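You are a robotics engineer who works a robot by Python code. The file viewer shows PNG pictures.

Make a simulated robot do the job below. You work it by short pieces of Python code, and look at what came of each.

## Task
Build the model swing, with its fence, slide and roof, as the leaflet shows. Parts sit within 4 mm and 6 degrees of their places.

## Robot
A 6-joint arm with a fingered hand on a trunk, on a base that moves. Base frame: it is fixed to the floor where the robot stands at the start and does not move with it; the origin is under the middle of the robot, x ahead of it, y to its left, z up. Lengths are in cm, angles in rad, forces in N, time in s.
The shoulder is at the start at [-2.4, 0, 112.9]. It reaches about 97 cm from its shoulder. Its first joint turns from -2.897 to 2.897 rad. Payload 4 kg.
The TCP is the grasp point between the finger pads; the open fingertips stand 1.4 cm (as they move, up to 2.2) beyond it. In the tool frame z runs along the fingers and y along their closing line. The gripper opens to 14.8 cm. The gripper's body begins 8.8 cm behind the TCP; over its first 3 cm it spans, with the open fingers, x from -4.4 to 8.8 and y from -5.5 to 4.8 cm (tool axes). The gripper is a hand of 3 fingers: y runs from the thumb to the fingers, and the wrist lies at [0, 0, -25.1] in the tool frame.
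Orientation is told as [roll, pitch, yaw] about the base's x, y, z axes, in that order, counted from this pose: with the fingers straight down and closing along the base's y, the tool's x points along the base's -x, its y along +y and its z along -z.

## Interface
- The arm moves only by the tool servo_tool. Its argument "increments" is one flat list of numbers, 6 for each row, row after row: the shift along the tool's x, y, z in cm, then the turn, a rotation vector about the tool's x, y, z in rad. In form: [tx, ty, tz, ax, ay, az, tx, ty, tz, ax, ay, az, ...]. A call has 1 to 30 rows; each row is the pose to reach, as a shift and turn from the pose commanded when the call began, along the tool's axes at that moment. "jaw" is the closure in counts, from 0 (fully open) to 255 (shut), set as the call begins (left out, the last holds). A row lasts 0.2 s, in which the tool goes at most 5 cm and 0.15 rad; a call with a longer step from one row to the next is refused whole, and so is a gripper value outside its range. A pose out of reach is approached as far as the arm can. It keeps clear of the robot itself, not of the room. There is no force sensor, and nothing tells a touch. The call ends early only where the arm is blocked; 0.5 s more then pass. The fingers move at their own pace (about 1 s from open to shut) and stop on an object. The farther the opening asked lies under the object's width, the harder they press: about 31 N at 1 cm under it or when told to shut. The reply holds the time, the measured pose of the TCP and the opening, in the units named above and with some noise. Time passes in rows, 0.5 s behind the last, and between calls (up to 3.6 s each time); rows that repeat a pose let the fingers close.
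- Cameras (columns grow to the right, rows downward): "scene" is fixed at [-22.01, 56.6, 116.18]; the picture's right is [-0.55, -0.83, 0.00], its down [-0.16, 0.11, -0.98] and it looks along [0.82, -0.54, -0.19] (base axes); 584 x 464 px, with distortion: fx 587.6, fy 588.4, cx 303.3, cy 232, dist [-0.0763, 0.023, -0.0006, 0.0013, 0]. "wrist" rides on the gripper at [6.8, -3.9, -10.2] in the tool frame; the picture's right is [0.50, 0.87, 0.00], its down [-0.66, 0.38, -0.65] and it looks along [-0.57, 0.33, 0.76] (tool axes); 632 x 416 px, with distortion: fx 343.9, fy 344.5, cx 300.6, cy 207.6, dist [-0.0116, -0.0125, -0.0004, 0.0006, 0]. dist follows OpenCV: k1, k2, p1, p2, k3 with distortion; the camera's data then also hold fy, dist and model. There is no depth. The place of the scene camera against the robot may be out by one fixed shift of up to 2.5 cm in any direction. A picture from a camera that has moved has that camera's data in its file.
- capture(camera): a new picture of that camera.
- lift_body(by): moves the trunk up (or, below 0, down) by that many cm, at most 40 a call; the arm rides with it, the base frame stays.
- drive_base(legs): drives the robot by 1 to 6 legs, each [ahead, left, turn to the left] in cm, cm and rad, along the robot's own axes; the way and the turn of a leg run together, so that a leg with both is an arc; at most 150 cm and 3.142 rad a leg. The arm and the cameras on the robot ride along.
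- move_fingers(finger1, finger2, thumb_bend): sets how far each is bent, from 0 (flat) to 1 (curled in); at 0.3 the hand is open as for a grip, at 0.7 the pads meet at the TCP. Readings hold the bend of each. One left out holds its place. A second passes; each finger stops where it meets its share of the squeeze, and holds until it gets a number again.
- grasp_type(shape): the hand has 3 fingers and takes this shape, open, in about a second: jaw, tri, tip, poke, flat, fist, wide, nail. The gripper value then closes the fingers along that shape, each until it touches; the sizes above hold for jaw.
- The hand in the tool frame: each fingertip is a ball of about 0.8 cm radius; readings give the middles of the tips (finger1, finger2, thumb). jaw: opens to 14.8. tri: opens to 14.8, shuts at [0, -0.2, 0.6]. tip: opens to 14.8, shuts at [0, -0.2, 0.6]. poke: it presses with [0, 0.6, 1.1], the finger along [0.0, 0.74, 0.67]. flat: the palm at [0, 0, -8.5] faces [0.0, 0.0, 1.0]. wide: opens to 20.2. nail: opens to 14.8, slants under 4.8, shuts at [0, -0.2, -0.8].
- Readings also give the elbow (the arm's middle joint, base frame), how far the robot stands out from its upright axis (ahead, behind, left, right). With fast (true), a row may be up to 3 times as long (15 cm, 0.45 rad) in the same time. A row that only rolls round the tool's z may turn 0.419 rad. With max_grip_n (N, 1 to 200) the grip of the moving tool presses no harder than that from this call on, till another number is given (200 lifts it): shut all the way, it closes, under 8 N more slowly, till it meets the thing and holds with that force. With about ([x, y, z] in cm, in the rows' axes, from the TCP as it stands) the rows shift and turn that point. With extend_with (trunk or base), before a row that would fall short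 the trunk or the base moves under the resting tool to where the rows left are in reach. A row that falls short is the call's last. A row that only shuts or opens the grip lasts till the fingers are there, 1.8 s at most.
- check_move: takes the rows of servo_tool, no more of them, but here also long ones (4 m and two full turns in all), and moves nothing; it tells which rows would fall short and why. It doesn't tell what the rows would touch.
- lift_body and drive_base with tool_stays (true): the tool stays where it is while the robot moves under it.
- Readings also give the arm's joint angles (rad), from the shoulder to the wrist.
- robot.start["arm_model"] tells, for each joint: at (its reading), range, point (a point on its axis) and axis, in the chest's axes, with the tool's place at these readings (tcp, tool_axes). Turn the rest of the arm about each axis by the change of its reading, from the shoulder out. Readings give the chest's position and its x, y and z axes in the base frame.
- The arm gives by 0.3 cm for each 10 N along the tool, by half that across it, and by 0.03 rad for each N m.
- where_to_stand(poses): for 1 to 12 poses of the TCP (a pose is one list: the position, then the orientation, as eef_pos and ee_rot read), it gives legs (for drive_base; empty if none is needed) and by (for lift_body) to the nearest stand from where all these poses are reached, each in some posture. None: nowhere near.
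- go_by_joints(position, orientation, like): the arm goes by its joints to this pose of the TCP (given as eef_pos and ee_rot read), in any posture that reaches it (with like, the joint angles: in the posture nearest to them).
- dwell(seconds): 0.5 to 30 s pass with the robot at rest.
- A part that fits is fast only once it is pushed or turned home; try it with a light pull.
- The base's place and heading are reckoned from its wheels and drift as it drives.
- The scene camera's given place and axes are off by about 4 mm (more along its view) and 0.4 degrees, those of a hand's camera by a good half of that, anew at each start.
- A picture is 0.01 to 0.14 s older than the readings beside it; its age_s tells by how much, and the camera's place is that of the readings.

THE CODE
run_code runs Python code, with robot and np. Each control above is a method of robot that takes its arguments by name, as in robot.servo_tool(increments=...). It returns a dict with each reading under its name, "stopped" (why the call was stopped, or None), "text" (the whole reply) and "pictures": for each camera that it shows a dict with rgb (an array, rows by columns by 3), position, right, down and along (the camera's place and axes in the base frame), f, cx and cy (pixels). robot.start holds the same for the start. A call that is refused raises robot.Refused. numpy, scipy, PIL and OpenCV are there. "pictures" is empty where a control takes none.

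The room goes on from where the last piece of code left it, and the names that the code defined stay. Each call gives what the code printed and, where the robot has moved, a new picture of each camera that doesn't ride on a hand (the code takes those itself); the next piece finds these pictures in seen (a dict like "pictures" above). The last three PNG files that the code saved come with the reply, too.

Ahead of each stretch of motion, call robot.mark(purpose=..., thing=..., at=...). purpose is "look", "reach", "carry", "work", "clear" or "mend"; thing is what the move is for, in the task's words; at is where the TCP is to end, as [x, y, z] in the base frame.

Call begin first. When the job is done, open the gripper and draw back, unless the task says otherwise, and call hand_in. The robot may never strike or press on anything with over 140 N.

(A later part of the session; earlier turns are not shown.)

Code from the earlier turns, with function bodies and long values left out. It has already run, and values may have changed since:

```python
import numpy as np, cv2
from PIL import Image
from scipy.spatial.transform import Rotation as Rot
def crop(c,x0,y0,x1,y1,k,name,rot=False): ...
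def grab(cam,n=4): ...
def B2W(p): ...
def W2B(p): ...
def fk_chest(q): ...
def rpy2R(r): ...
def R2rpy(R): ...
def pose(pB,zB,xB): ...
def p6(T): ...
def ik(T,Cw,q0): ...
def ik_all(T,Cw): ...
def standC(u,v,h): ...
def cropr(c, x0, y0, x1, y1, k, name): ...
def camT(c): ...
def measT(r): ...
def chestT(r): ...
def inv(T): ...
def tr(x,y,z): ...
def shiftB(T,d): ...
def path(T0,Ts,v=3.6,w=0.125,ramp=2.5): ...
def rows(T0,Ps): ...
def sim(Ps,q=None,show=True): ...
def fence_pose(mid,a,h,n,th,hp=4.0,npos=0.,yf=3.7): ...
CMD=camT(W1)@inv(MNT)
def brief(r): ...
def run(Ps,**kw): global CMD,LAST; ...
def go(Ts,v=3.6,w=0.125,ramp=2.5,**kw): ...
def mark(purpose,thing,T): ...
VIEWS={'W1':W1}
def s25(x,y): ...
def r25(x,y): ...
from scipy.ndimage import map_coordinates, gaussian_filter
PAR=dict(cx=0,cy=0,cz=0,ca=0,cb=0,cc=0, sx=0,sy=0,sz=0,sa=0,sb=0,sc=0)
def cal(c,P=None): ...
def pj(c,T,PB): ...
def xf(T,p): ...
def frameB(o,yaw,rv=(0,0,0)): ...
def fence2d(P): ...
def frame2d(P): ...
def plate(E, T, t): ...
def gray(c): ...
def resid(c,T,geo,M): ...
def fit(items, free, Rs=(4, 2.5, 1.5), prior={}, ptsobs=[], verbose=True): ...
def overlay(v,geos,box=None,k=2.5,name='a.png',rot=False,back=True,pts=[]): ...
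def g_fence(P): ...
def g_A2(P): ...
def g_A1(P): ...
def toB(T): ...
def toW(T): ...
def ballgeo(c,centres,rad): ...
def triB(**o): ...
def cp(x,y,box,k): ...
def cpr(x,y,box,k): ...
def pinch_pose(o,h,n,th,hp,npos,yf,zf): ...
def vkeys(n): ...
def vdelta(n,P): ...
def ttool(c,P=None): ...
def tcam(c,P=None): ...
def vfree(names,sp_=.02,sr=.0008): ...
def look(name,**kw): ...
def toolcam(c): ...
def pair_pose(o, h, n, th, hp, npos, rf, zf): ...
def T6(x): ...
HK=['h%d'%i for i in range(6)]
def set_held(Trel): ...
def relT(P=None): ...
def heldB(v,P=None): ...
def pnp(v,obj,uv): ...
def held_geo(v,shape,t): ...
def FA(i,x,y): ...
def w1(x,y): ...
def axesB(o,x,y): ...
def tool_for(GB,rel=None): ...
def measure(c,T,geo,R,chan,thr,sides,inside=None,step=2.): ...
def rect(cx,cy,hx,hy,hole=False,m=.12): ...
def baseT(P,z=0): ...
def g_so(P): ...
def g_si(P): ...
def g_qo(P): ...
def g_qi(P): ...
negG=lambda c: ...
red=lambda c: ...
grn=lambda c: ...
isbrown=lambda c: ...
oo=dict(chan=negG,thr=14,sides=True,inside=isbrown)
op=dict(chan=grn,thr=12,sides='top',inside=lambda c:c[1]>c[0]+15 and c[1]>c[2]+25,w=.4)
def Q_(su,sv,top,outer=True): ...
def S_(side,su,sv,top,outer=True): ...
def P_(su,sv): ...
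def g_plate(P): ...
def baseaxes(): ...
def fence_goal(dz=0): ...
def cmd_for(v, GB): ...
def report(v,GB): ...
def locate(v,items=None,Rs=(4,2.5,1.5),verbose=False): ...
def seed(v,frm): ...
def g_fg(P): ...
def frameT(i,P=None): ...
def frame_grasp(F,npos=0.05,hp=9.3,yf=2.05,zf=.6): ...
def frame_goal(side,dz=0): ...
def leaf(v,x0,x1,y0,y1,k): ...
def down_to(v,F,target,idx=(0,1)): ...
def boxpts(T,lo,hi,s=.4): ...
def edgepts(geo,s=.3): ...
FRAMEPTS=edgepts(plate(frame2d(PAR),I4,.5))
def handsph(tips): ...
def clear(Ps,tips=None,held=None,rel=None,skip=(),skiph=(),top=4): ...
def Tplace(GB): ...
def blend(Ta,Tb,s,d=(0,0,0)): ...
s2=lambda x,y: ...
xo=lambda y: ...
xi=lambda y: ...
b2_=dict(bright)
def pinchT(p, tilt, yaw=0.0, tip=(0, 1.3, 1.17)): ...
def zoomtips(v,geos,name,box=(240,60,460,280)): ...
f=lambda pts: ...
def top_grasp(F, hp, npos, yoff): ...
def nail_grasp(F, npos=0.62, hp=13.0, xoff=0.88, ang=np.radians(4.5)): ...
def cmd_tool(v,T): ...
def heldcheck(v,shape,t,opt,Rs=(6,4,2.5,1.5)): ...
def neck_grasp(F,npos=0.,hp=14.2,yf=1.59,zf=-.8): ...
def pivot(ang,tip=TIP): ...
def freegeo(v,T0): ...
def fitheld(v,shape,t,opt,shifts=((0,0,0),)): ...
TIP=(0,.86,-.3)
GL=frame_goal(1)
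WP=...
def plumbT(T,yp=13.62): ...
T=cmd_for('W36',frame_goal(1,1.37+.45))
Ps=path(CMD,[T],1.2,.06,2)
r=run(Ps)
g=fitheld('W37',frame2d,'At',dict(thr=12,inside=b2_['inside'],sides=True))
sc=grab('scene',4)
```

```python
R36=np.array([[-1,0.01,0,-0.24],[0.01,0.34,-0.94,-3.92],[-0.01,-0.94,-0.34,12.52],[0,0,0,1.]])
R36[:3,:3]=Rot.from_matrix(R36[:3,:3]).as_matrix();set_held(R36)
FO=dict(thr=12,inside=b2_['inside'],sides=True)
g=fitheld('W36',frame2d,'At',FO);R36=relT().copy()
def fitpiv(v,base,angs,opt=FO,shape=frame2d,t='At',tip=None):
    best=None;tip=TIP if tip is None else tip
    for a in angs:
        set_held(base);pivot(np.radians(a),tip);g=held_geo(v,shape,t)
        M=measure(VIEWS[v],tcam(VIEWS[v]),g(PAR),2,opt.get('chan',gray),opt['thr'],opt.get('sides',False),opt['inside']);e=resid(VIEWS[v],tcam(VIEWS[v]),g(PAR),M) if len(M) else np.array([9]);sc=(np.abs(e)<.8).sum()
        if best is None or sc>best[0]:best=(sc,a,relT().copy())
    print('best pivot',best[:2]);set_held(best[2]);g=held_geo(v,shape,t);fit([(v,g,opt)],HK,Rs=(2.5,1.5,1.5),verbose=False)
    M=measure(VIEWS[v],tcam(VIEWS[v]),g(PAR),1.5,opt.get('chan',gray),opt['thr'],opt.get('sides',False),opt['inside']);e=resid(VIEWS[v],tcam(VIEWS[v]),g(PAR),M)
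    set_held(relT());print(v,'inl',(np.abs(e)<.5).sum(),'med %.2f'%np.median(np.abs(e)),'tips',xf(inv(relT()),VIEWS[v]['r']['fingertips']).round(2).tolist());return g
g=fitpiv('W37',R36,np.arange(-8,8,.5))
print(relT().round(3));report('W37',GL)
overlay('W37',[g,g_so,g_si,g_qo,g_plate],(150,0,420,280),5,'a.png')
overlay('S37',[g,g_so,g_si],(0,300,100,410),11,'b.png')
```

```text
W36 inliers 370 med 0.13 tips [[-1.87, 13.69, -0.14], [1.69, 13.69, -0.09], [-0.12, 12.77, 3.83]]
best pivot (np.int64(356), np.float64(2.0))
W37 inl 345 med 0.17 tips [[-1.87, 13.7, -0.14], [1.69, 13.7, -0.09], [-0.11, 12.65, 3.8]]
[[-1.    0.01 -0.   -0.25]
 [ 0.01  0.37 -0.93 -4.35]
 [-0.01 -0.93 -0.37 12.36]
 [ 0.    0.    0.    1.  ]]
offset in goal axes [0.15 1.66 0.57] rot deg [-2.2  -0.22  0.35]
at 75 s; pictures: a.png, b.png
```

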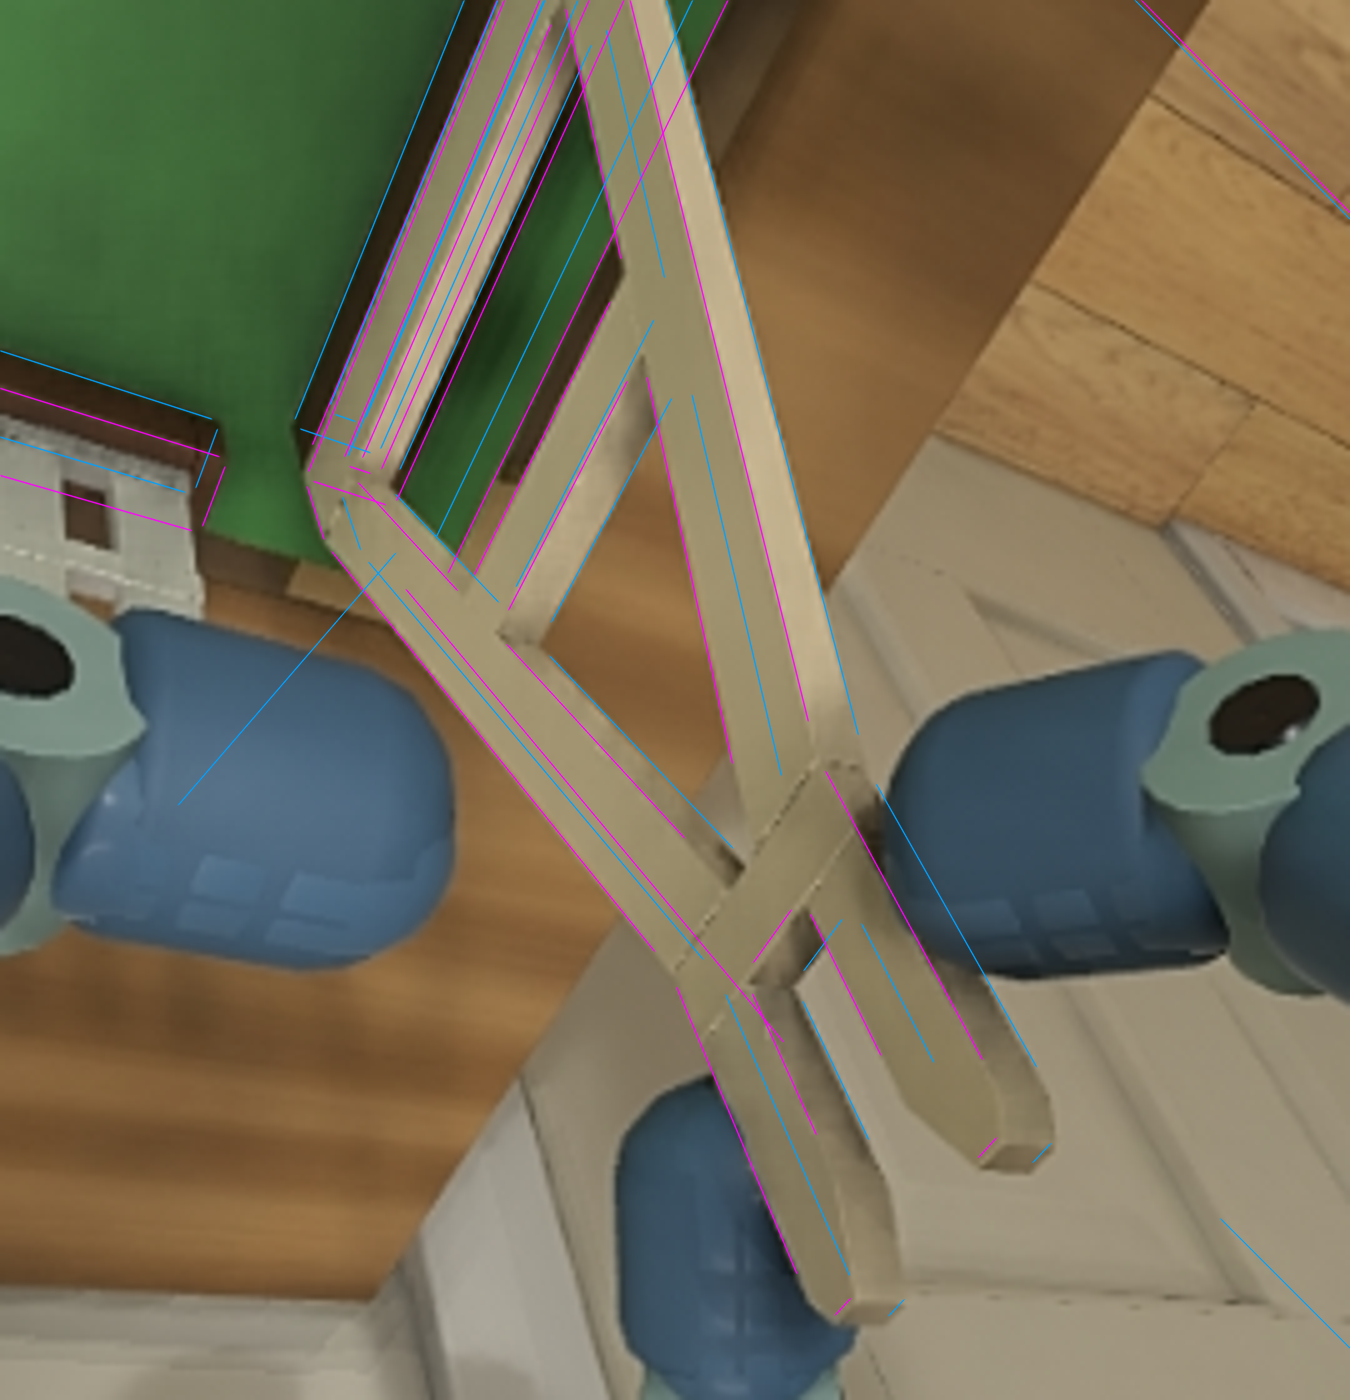

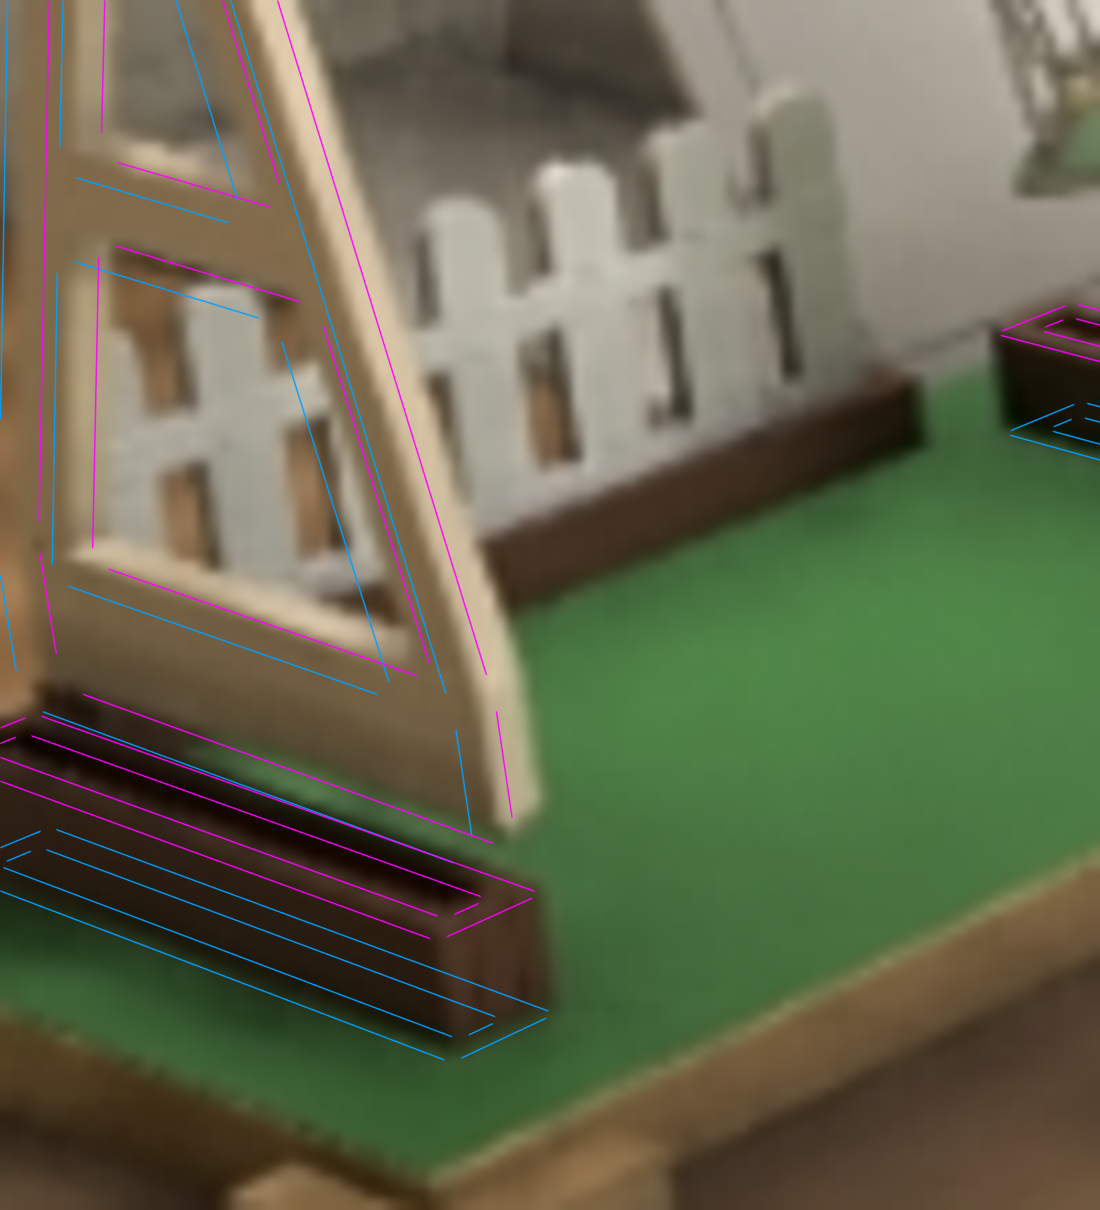

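```python
overlay('W37',[g_so,g_si,g_qo,g_plate,g_fg],(0,0,360,160),4.3,'a.png')
```

```text
at 75 s; pictures: a.png
```

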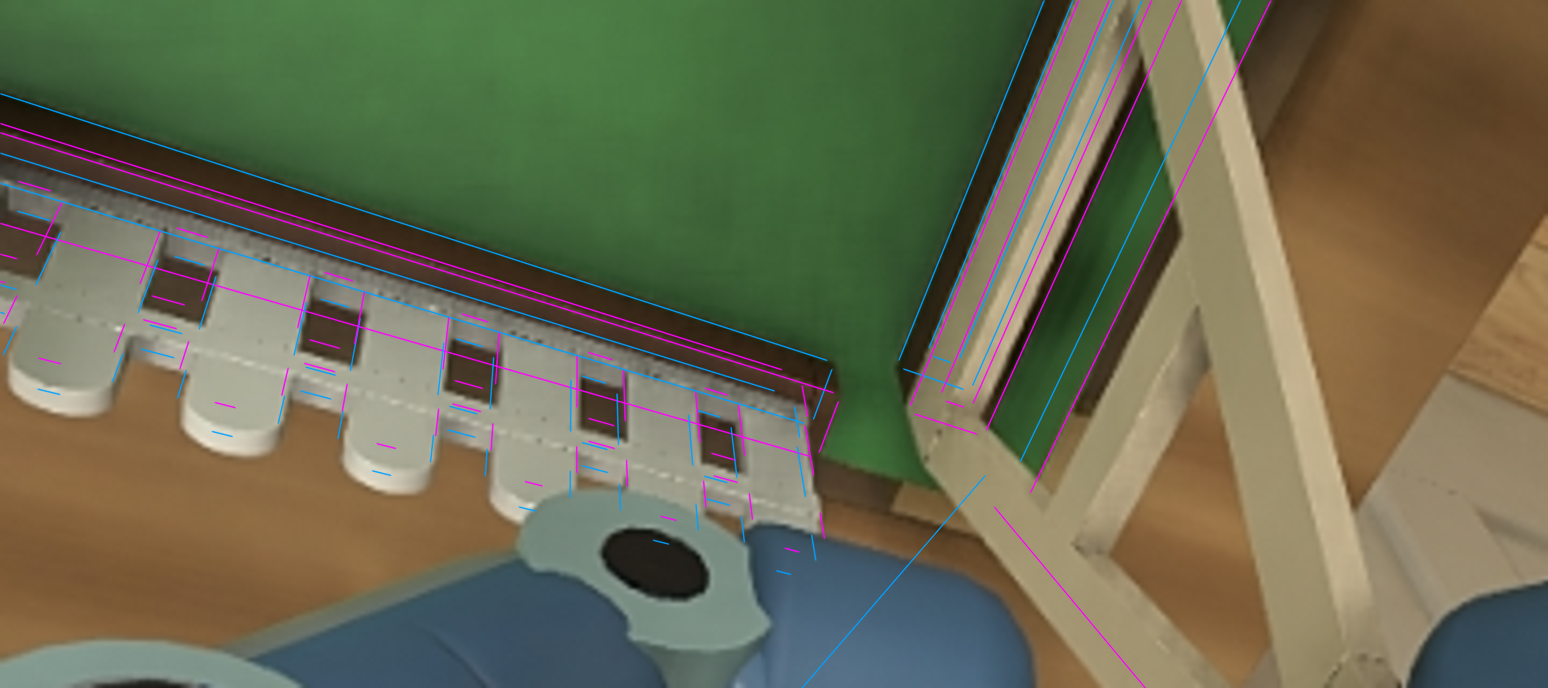

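```python
def cmeasure(c,T,geo,R,thr=12,step=2.,crease=True,mask=None):
    # polarity-free colour edges on silhouettes and creases
    p0,p1,m,tv=geo;img=c['rgb'].astype(float);cb=W2B(T[:3,3]);out=[];H_,W_=img.shape[:2]
    for i in range(len(p0)):
        front=np.dot(cb-p0[i],-tv)>0;vis=np.dot(cb-p0[i],m[i])>0
        ks=[float(vis==front)]+([float(vis!=front)] if vis and crease else [])
        for k in ks:
            a,b=p0[i]+k*tv,p1[i]+k*tv
            if min((B2W(a)-T[:3,3])@T[:3,2],(B2W(b)-T[:3,3])@T[:3,2])<1: continue
            uv=pj(c,T,np.array([a,b]));n=int(min(60,max(1,np.linalg.norm(uv[1]-uv[0])/step)))
            s=(np.arange(n)+.5)/n;X=a+np.outer(s,b-a);uv=pj(c,T,X);tg=pj(c,T,X+.01*(b-a))-uv;tg/=np.linalg.norm(tg,axis=1)[:,None]+1e-12
            nn=np.c_[tg[:,1],-tg[:,0]];ds=np.arange(-R-1,R+1.01,.25)
            for j in range(n):
                if not(3<uv[j,0]<W_-4 and 3<uv[j,1]<H_-4): continue
                if mask is not None and not mask(X[j],uv[j]): continue
                q=uv[j]+np.outer(ds,nn[j])
                pr=np.stack([np.mean([map_coordinates(img[...,ch],[q[:,1]+e*tg[j,1],q[:,0]+e*tg[j,0]],order=1,mode='nearest') for e in(-.7,0,.7)],0) for ch in range(3)],1)
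                g=np.linalg.norm(pr[:-6]-pr[6:],axis=1);dd=ds[3:-3];kx=np.argmax(g)
                if g[kx]<thr or kx in(0,len(g)-1): continue
                lo,hi=max(0,kx-4),min(len(g),kx+5);wg=np.maximum(g[lo:hi]-.7*g[kx],0);d0=(wg*dd[lo:hi]).sum()/wg.sum();e=uv[j]+d0*nn[j]
                out.append((i,k,s[j],e[0],e[1],nn[j,0],nn[j,1]))
    return np.array(out).reshape(-1,7)
_measure_old=measure
def measure(c,T,geo,R,chan,thr,sides,inside=None,step=2.):
    if sides=='col': return cmeasure(c,T,geo,R,thr,step,True,inside)
    if sides=='sil': return cmeasure(c,T,geo,R,thr,step,False,inside)
    return _measure_old(c,T,geo,R,chan,thr,sides,inside,step)
COL=dict(thr=22,sides='col',inside=None)
def joint(v,s,shape=frame2d,t='At',wopt=FO,sopt=COL,init=None,base=None):
    g=held_geo(v,shape,t);fr,pr=vfree([v],.2,.004)
    if init is not None:
        d=toB(VIEWS[v]['tool'])[:3,:3].T@np.array(init)
        for k,x in zip(vkeys(v),d):PAR[k]+=x
    items=[(v,g,wopt),(s,g,sopt)]+(base or [(v,g_,o_) for g_,o_ in((g_so,oo),(g_qo,oo),(g_plate,op))])
    Ms=fit(items,fr+HK,Rs=(2,1.5,1.25),prior=pr,verbose=True);set_held(relT());return g
g=joint('W37','S37',init=(-.12,-.14,.3))
report('W37',GL)
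overlay('W37',[g,g_so,g_qo,g_plate],(100,0,360,160),5,'a.png')
overlay('S37',[g,g_so,g_si],(0,240,100,410),8,'b.png')
```

```text
W37 g 359 med 0.16 mean 0.17
S37 g 223 med 0.16 mean -0.03
W37 g_so 80 med 0.31 mean -0.33
W37 g_qo 61 med 0.24 mean -0.14
W37 g_plate 34 med 0.16 mean -0.06
{'VW37_0': (0.2005, 0.056), 'VW37_1': (0.1179, 0.058), 'VW37_2': (-0.2983, 0.03), 'VW37_3': (0.0094, 0.002), 'VW37_4': (0.0009, 0.002), 'VW37_5': (-0.001, 0.001), 'h0': (-0.0191, 0.012), 'h1': (0.0139, 0.023), 'h2': (0.017, 0.011), 'h3': (-0.0023, 0.001), 'h4': (0.0024, 0.002), 'h5': (-0.0026, 0.001)}
offset in goal axes [-0.08  2.    0.7 ] rot deg [-2.82  0.04  0.18]
at 75 s; pictures: a.png, b.png
```

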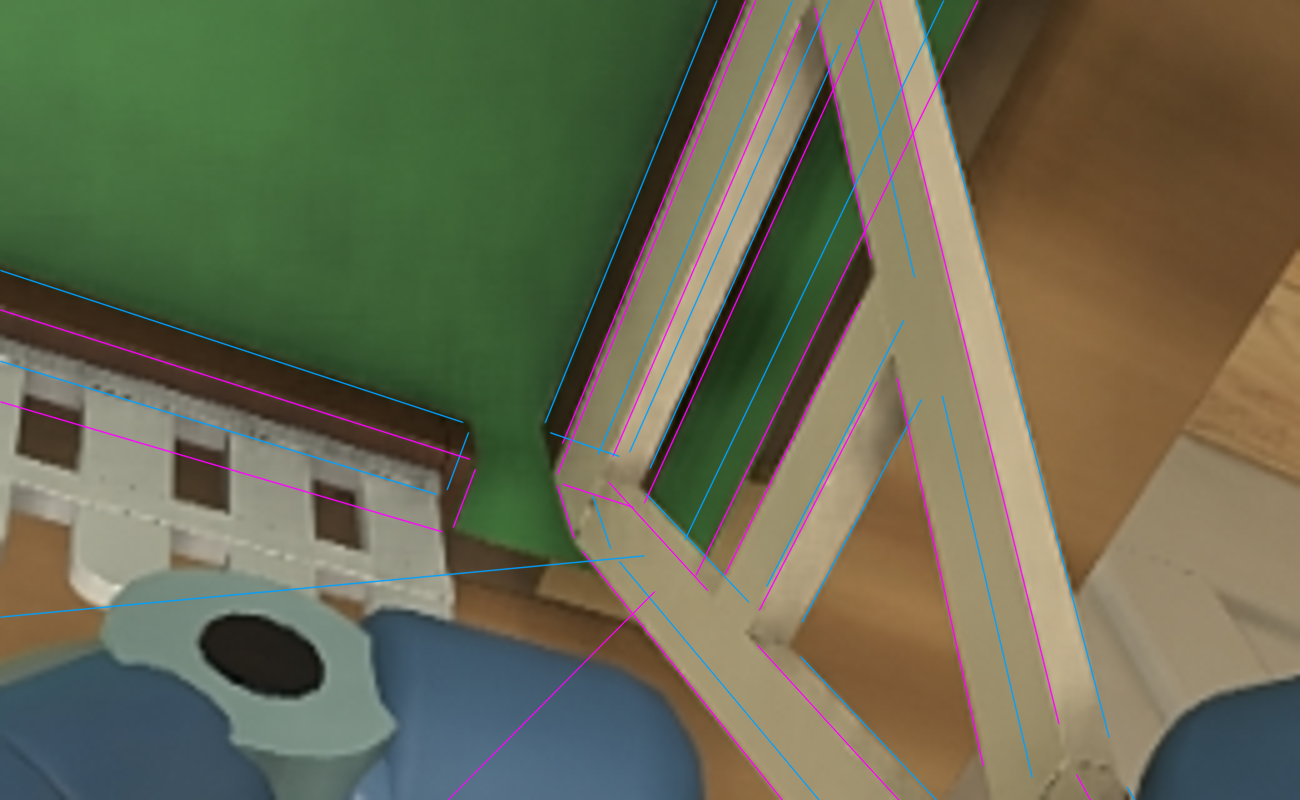

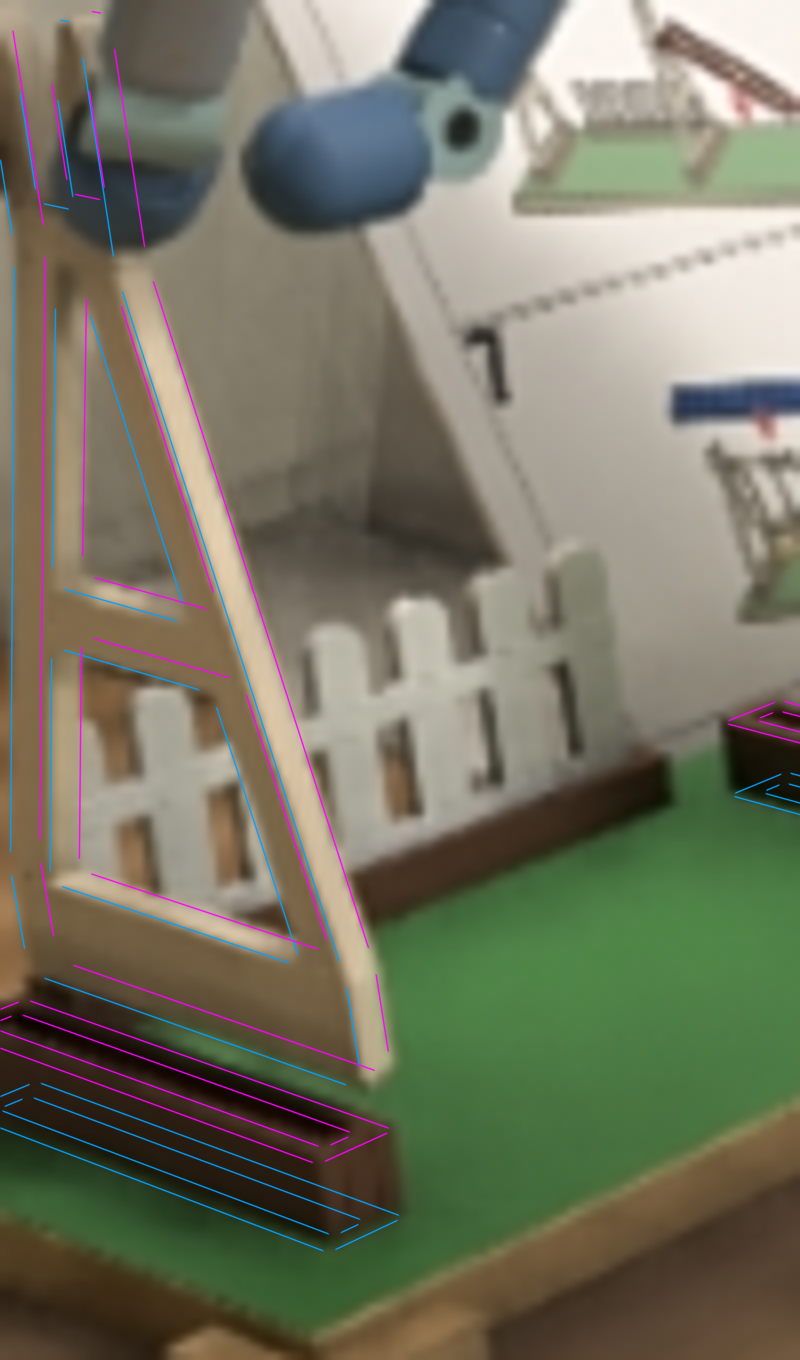

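```python
pivot(np.radians(.55));R37=relT().copy()
T=cmd_for('W37',frame_goal(1,1.37+.25))
Ps=path(CMD,[T],.6,.04,1.5);r=run(Ps)
c=look('W38',save=False);seed('W38','W37')
sc=grab('scene',5);sc['name']='S38';VIEWS['S38']=sc
g=fitpiv('W38',R37,np.arange(-2,2,.25))
g=joint('W38','S38')
report('W38',GL)
overlay('W38',[g,g_so,g_qo,g_plate],(100,0,360,160),5,'a.png')
overlay('S38',[g,g_so,g_si],(0,300,100,410),11,'b.png')
```

```text
t 76.3 stop None posB [ 65.91  19.73 101.65] err [-0.27  0.05 -0.05] rot [0.0, 0.002, 0.003] w 3.04 bend [0.67, 0.67, 0.49] q [-0.442, 0.731, 0.0, 1.126, 0.367, 1.025, -1.281]
W38 tool-cmd [0.21 0.   0.09] [0.0009, 0.0021, 0.0014] sd [0. 0. 0.]
best pivot (np.int64(118), np.float64(1.75))
W38 inl 317 med 0.15 tips [[-1.87, 13.65, -0.13], [1.69, 13.63, -0.09], [-0.11, 12.4, 3.75]]
W38 g 354 med 0.16 mean 0.17
S38 g 232 med 0.12 mean 0.03
W38 g_so 40 med 0.15 mean -0.14
W38 g_qo 55 med 0.15 mean -0.04
W38 g_plate 34 med 0.24 mean -0.22
{'VW38_0': (0.0796, 0.062), 'VW38_1': (0.0148, 0.051), 'VW38_2': (-0.1867, 0.029), 'VW38_3': (0.0041, 0.002), 'VW38_4': (0.002, 0.002), 'VW38_5': (0.0016, 0.001), 'h0': (-0.0126, 0.011), 'h1': (0.0221, 0.022), 'h2': (0.014, 0.012), 'h3': (-0.0006, 0.001), 'h4': (0.0024, 0.002), 'h5': (-0.0006, 0.001)}
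offset in goal axes [0.07 1.6  0.43] rot deg [-1.83 -0.09  0.06]
at 76 s; pictures: scene, a.png, b.png
```

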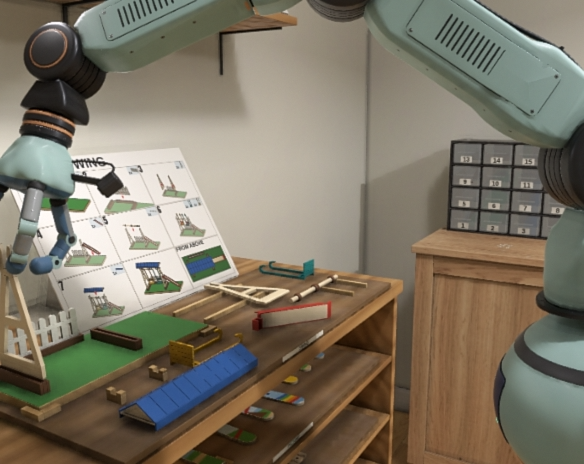

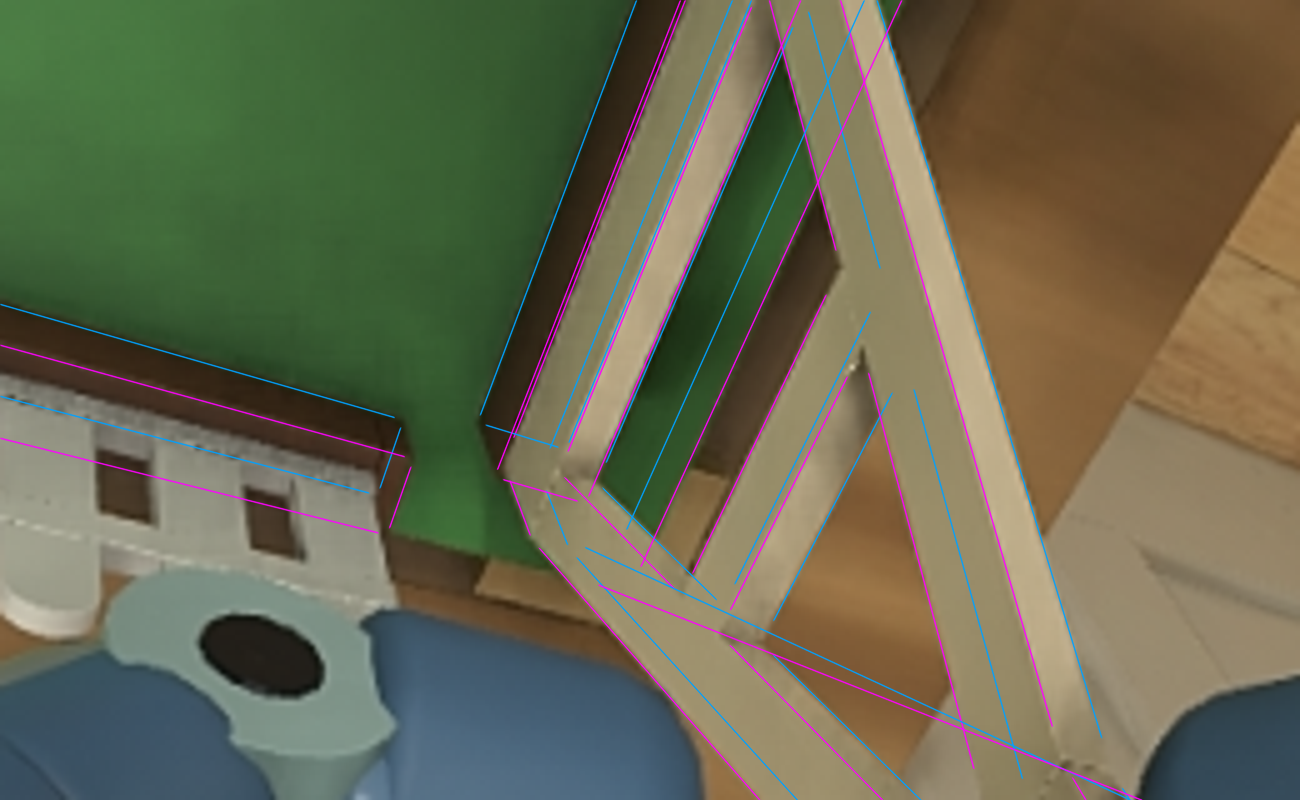

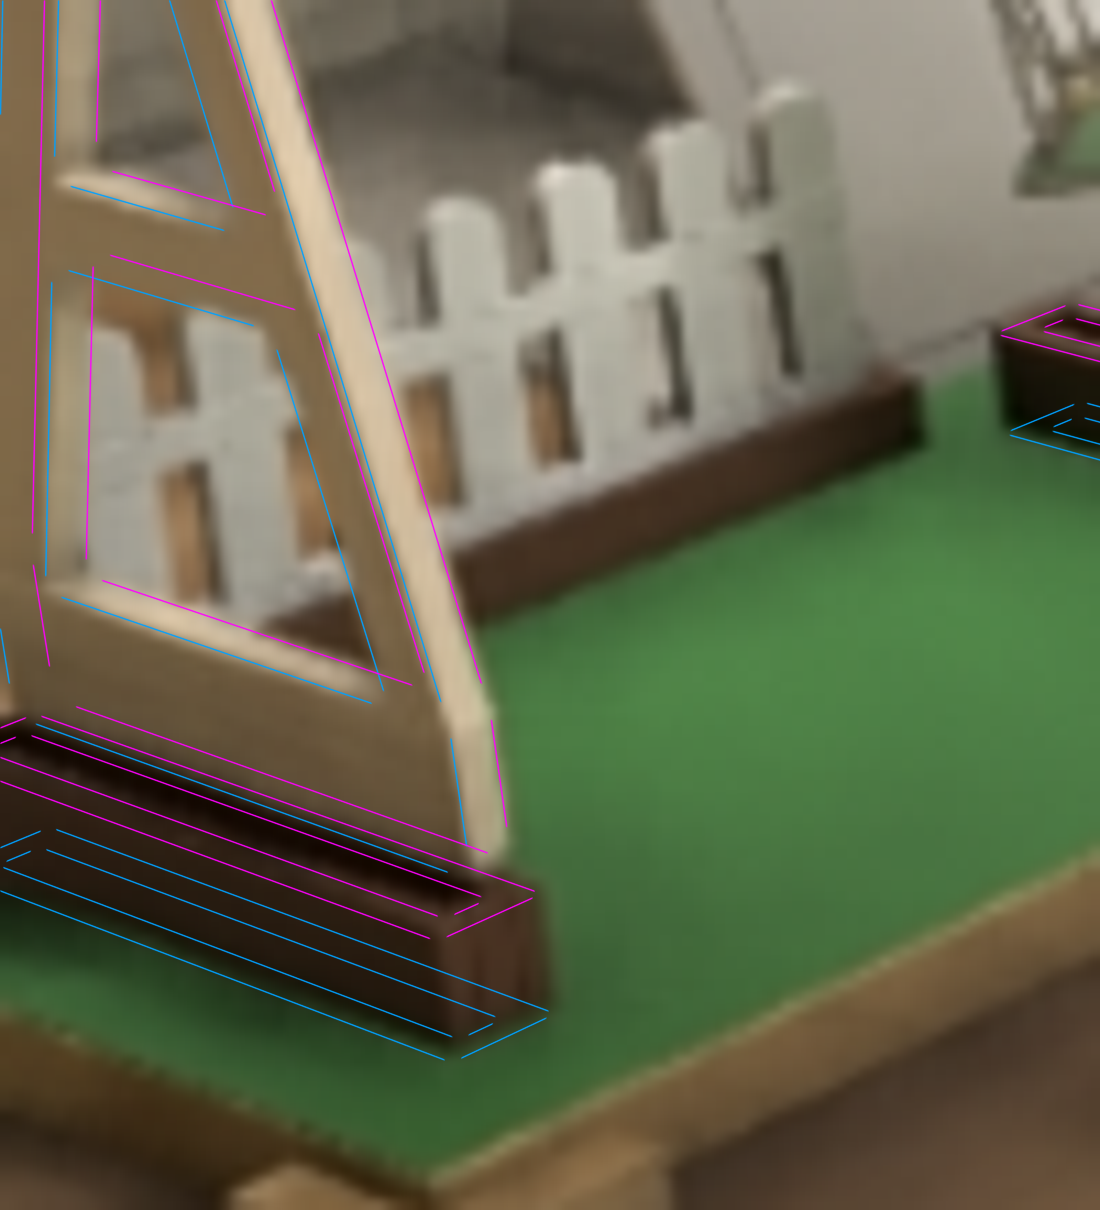

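```python
R38=relT().copy();C38=CMD.copy()
H=heldB('W38');d=GL[:3,3]-H[:3,3];print(d)
dl=np.array([d[0],d[1],0.])
T1=shiftB(C38,dl+[0,0,-.03]);T2=shiftB(C38,dl+[0,0,-.85])
Ps=path(CMD,[T1],.2,.04,1.5)+path(T1,[T2],.3,.04,1.5);print(len(Ps));r=run(Ps)
c=look('W39',save=False);seed('W39','W38')
sc=grab('scene',5);sc['name']='S39';VIEWS['S39']=sc
g=fitpiv('W39',R38,np.arange(-3,3,.25))
g=joint('W39','S39')
report('W39',GL)
overlay('W39',[g,g_so,g_qo,g_plate],(100,0,360,160),5,'a.png')
overlay('S39',[g,g_so],(0,300,100,410),11,'b.png')
```

```text
[-0.06  0.43 -1.6 ]
9
t 78.3 stop None posB [ 65.86  20.16 100.91] err [-0.25  0.05  0.06] rot [0.001, 0.003, 0.002] w 2.99 bend [0.67, 0.67, 0.49] q [-0.449, 0.745, 0.0, 1.124, 0.367, 1.012, -1.281]
W39 tool-cmd [ 0.11 -0.09  0.06] [0.0001, 0.0025, 0.0034] sd [0. 0. 0.]
best pivot (np.int64(224), np.float64(0.0))
W39 inl 303 med 0.10 tips [[-1.93, 13.67, -0.08], [1.63, 13.7, -0.03], [-0.16, 12.42, 3.79]]
W39 g 313 med 0.10 mean 0.10
S39 g 198 med 0.07 mean -0.03
W39 g_so 43 med 0.13 mean -0.13
W39 g_qo 51 med 0.06 mean -0.03
W39 g_plate 35 med 0.32 mean -0.30
{'VW39_0': (0.1144, 0.045), 'VW39_1': (-0.0211, 0.034), 'VW39_2': (-0.1578, 0.028), 'VW39_3': (-0.0001, 0.001), 'VW39_4': (0.0003, 0.002), 'VW39_5': (-0.0001, 0.001), 'h0': (-0.0052, 0.011), 'h1': (0.0181, 0.022), 'h2': (0.006, 0.011), 'h3': (0.0009, 0.001), 'h4': (0.0011, 0.002), 'h5': (0.0009, 0.001)}
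offset in goal axes [-0.01  0.66  0.04] rot deg [-1.83 -0.15 -0.53]
at 78 s; pictures: scene, a.png, b.png
```

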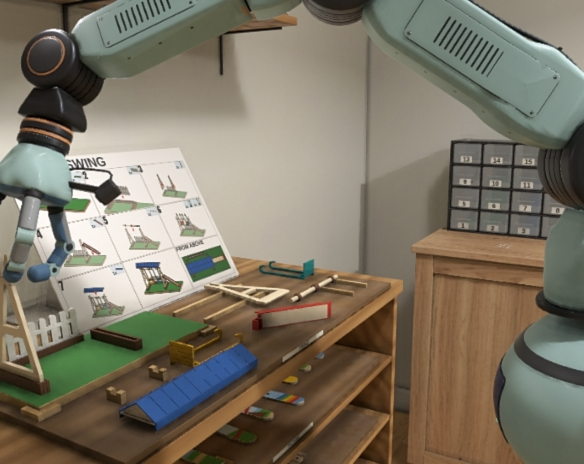

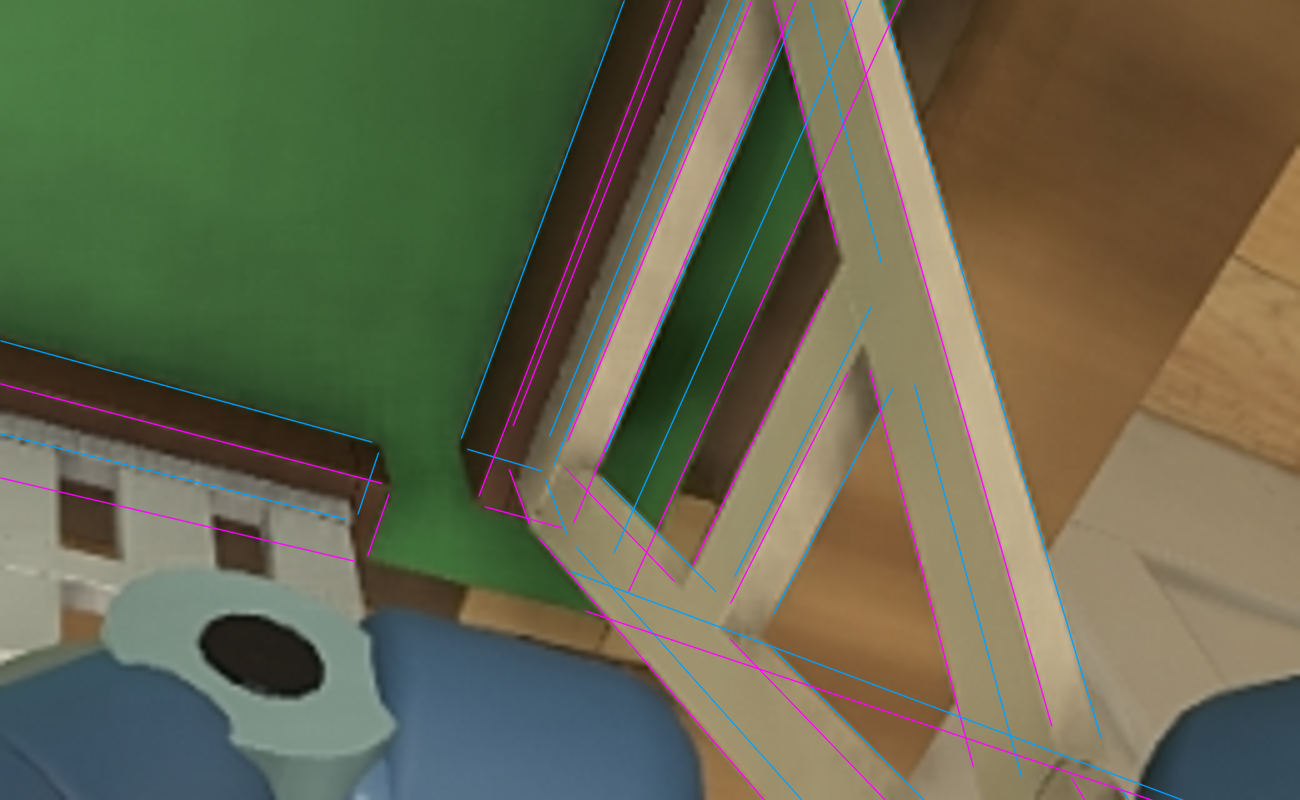

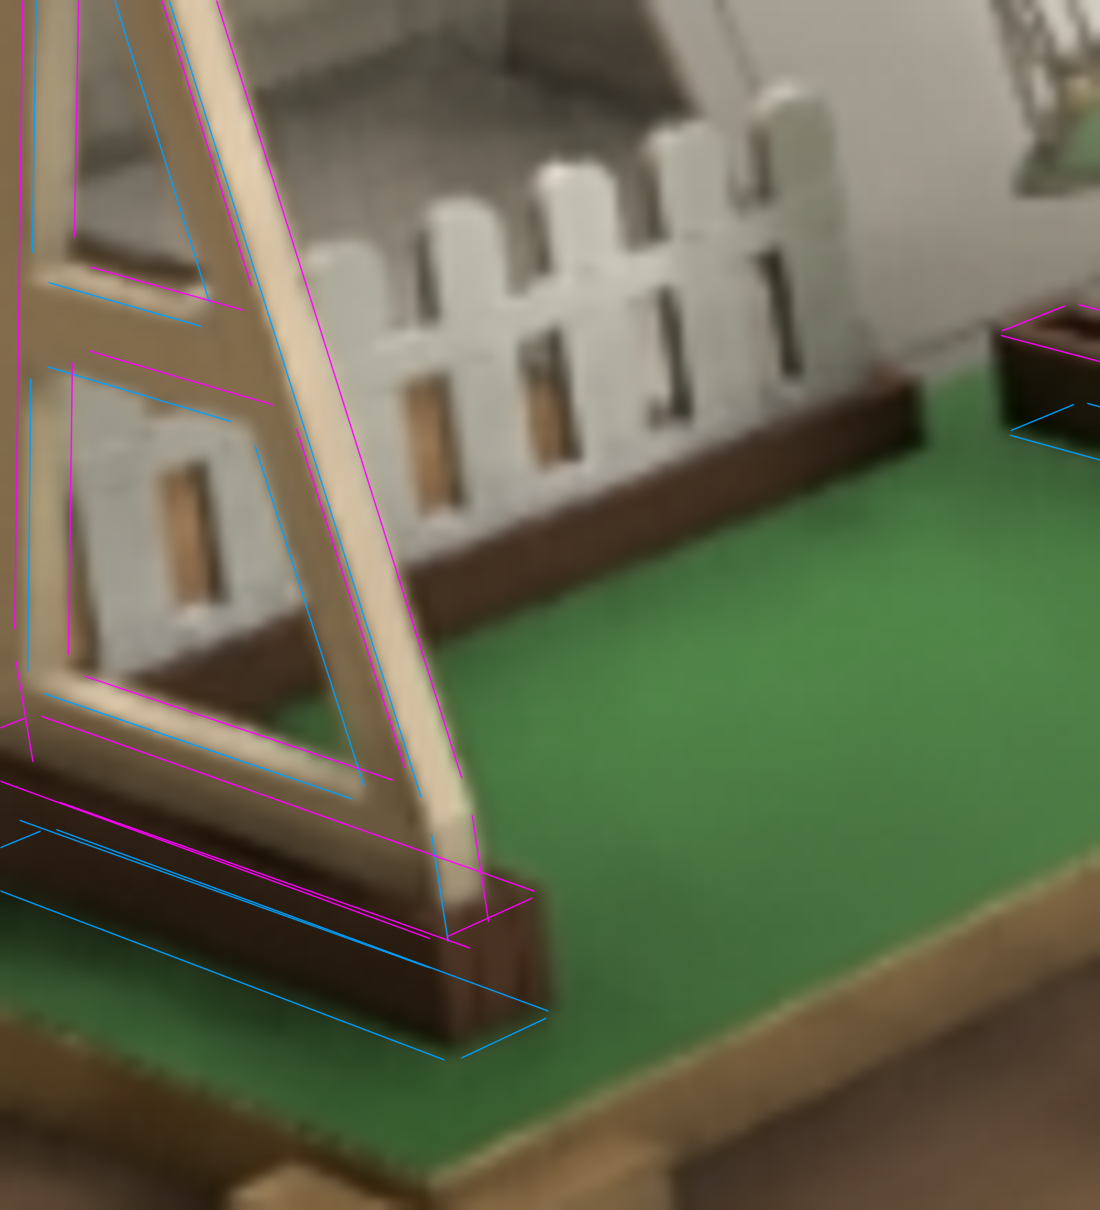

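```python
R39=relT().copy();H=heldB('W39')
pp=xf(inv(R39),TIP);d=xf(GL,pp)-xf(H,pp);print(d)
T1=shiftB(CMD,[d[0]*.5,d[1]*.7,-.25]);T2=shiftB(CMD,[d[0]*.7,d[1],d[2]-.06])
r=run(path(CMD,[T1,T2],.25,.04,1.5))
c=look('W40',save=False);seed('W40','W39')
sc=grab('scene',5);sc['name']='S40';VIEWS['S40']=sc
g=fitpiv('W40',R39,np.arange(-3,3,.25))
g=joint('W40','S40')
report('W40',GL);print(r['fingertips'])
overlay('W40',[g,g_so,g_qo,g_plate],(100,0,420,280),4,'a.png')
overlay('S40',[g,g_so],(0,240,100,410),8,'b.png')
```

```text
[-0.12 -0.4  -0.66]
t 79.6 stop None posB [ 65.8   19.81 100.21] err [-0.23  0.09  0.07] rot [0.001, 0.003, 0.002] w 2.95 bend [0.67, 0.67, 0.49] q [-0.442, 0.745, 0.0, 1.145, 0.374, 0.995, -1.297]
W40 tool-cmd [ 0.14 -0.04  0.06] [0.0012, 0.0006, 0.0016] sd [0. 0. 0.]
best pivot (np.int64(176), np.float64(-2.0))
W40 inl 295 med 0.10 tips [[-1.91, 13.55, -0.09], [1.69, 13.7, -0.09], [-0.14, 12.4, 3.81]]
W40 g 306 med 0.10 mean 0.11
S40 g 226 med 0.12 mean 0.02
W40 g_so 66 med 0.17 mean -0.18
W40 g_qo 56 med 0.07 mean -0.01
W40 g_plate 36 med 0.25 mean -0.21
{'VW40_0': (0.0712, 0.057), 'VW40_1': (-0.0247, 0.036), 'VW40_2': (-0.1972, 0.028), 'VW40_3': (-0.0006, 0.002), 'VW40_4': (0.0022, 0.002), 'VW40_5': (0.0009, 0.001), 'h0': (-0.0111, 0.011), 'h1': (0.036, 0.022), 'h2': (0.012, 0.011), 'h3': (0.0013, 0.001), 'h4': (0.0028, 0.002), 'h5': (0.0011, 0.001)}
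offset in goal axes [0.   0.15 0.03] rot deg [-0.14 -0.15 -0.02]
[[1.78, 0.87, -0.28], [-1.81, 0.95, -0.45], [0.0, -3.16, -0.79]]
at 80 s; pictures: scene, a.png, b.png
```

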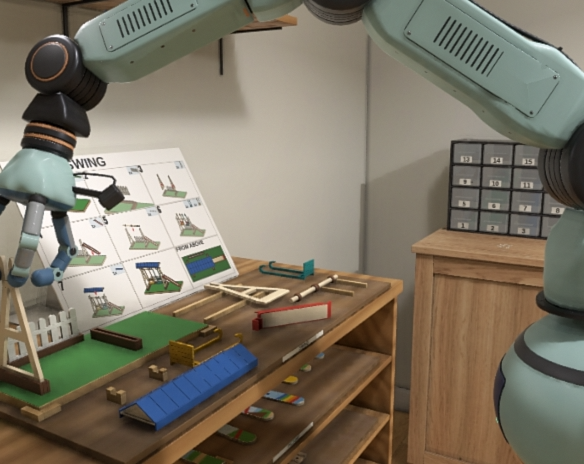

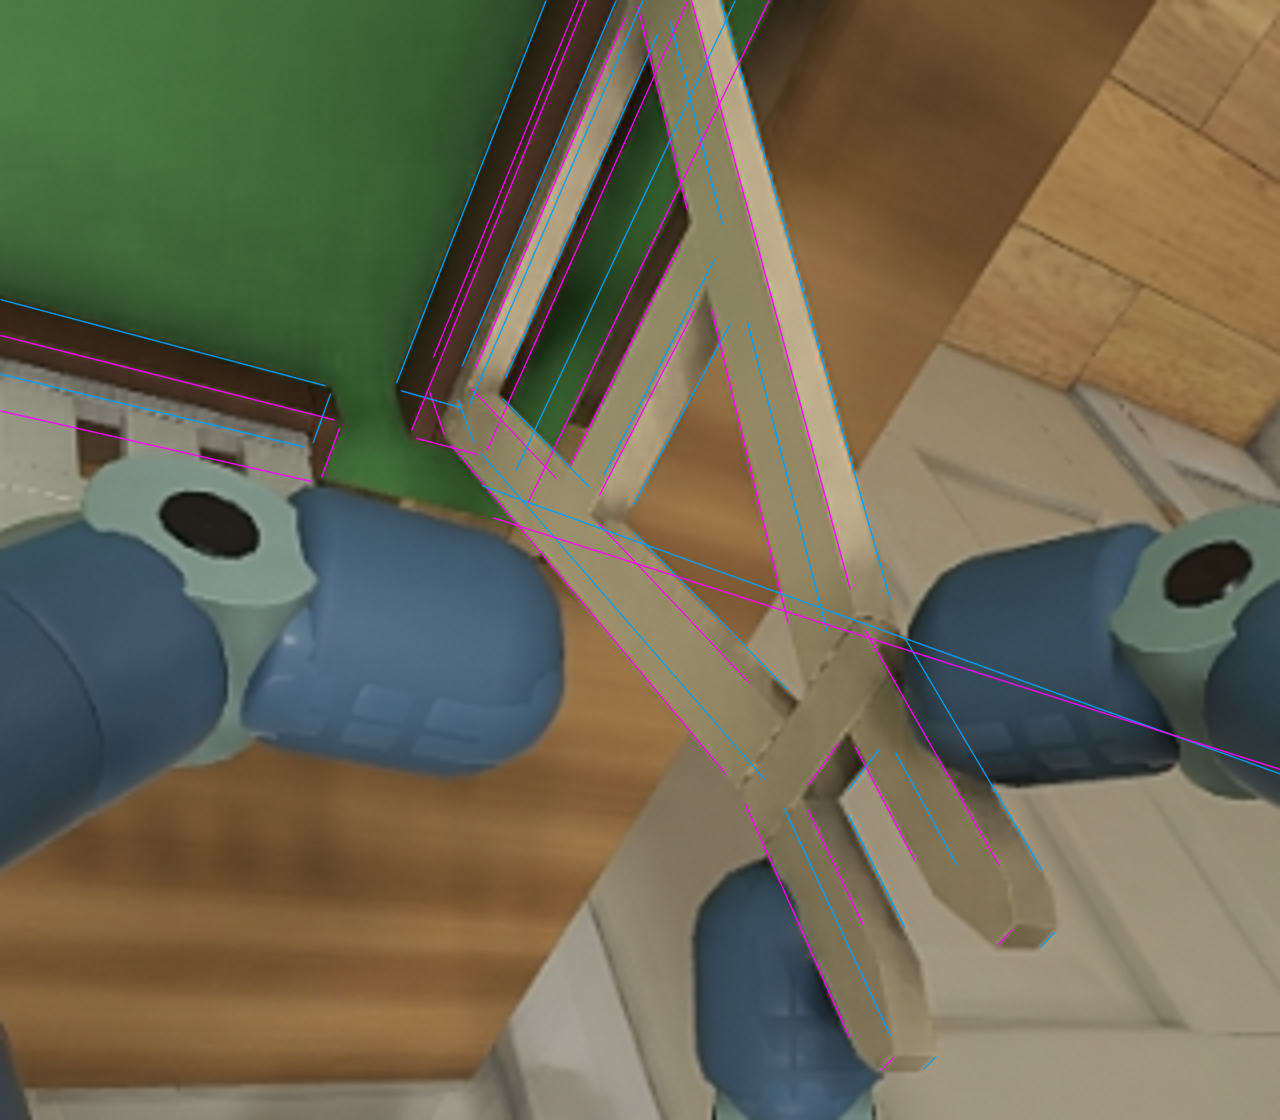

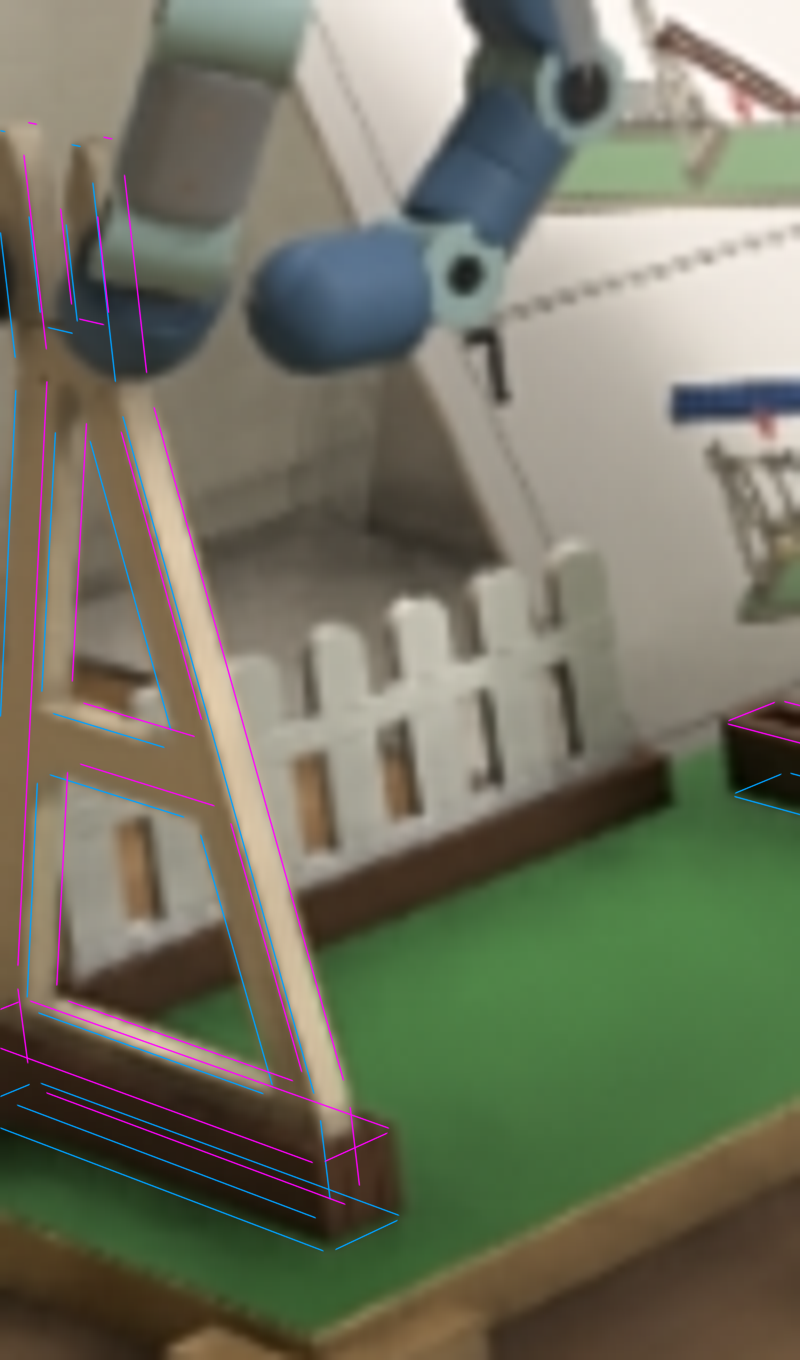

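```python
R40=relT().copy()
mark('work','A-frame',shiftB(CMD,[0,0,-.17]))
r=run(path(CMD,[shiftB(CMD,[0,0,-.17])],.12,.04,1.))
c=look('W41',save=False);seed('W41','W40')
sc=grab('scene',5);sc['name']='S41';VIEWS['S41']=sc
set_held(R40@tr(0,.1,0));g=fitpiv('W41',relT(),np.arange(-1,1,.25))
g=joint('W41','S41')
report('W41',GL);print(r['fingertips'])
a=VIEWS['S40']['rgb'][330:400,0:70].astype(float);b=VIEWS['S41']['rgb'][330:400,0:70].astype(float)
Image.fromarray(np.hstack([a,b,np.clip(128+3*(b-a),0,255)]).astype(np.uint8)).resize((210*7,70*7),Image.BICUBIC).save('b.png')
```

```text
t 80.5 stop None posB [65.62 19.64 99.93] err [-0.41 -0.07 -0.04] rot [-0.001, 0.003, 0.002] w 2.78 bend [0.69, 0.69, 0.49] q [-0.442, 0.745, 0.0, 1.147, 0.375, 0.991, -1.299]
W41 tool-cmd [ 0.16 -0.19  0.05] [0.0013, 0.0024, 0.003] sd [0. 0. 0.]
best pivot (np.int64(192), np.float64(0.0))
W41 inl 285 med 0.09 tips [[-1.72, 13.46, -0.08], [1.47, 13.49, -0.04], [-0.16, 12.28, 3.73]]
W41 g 291 med 0.10 mean 0.10
S41 g 220 med 0.10 mean 0.03
W41 g_so 67 med 0.19 mean -0.21
W41 g_qo 56 med 0.11 mean 0.06
W41 g_plate 37 med 0.26 mean -0.22
{'VW41_0': (0.0457, 0.05), 'VW41_1': (0.0983, 0.043), 'VW41_2': (-0.2007, 0.029), 'VW41_3': (-0.0014, 0.002), 'VW41_4': (0.0012, 0.002), 'VW41_5': (0.0007, 0.001), 'h0': (-0.017, 0.012), 'h1': (0.0481, 0.023), 'h2': (0.0184, 0.011), 'h3': (0.0012, 0.001), 'h4': (0.0036, 0.002), 'h5': (0.001, 0.001)}
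offset in goal axes [0.01 0.15 0.03] rot deg [ 0.38 -0.14 -0.09]
[[1.58, 0.8, -0.38], [-1.61, 0.8, -0.46], [0.0, -3.16, -0.79]]
at 81 s; pictures: scene, b.png
```

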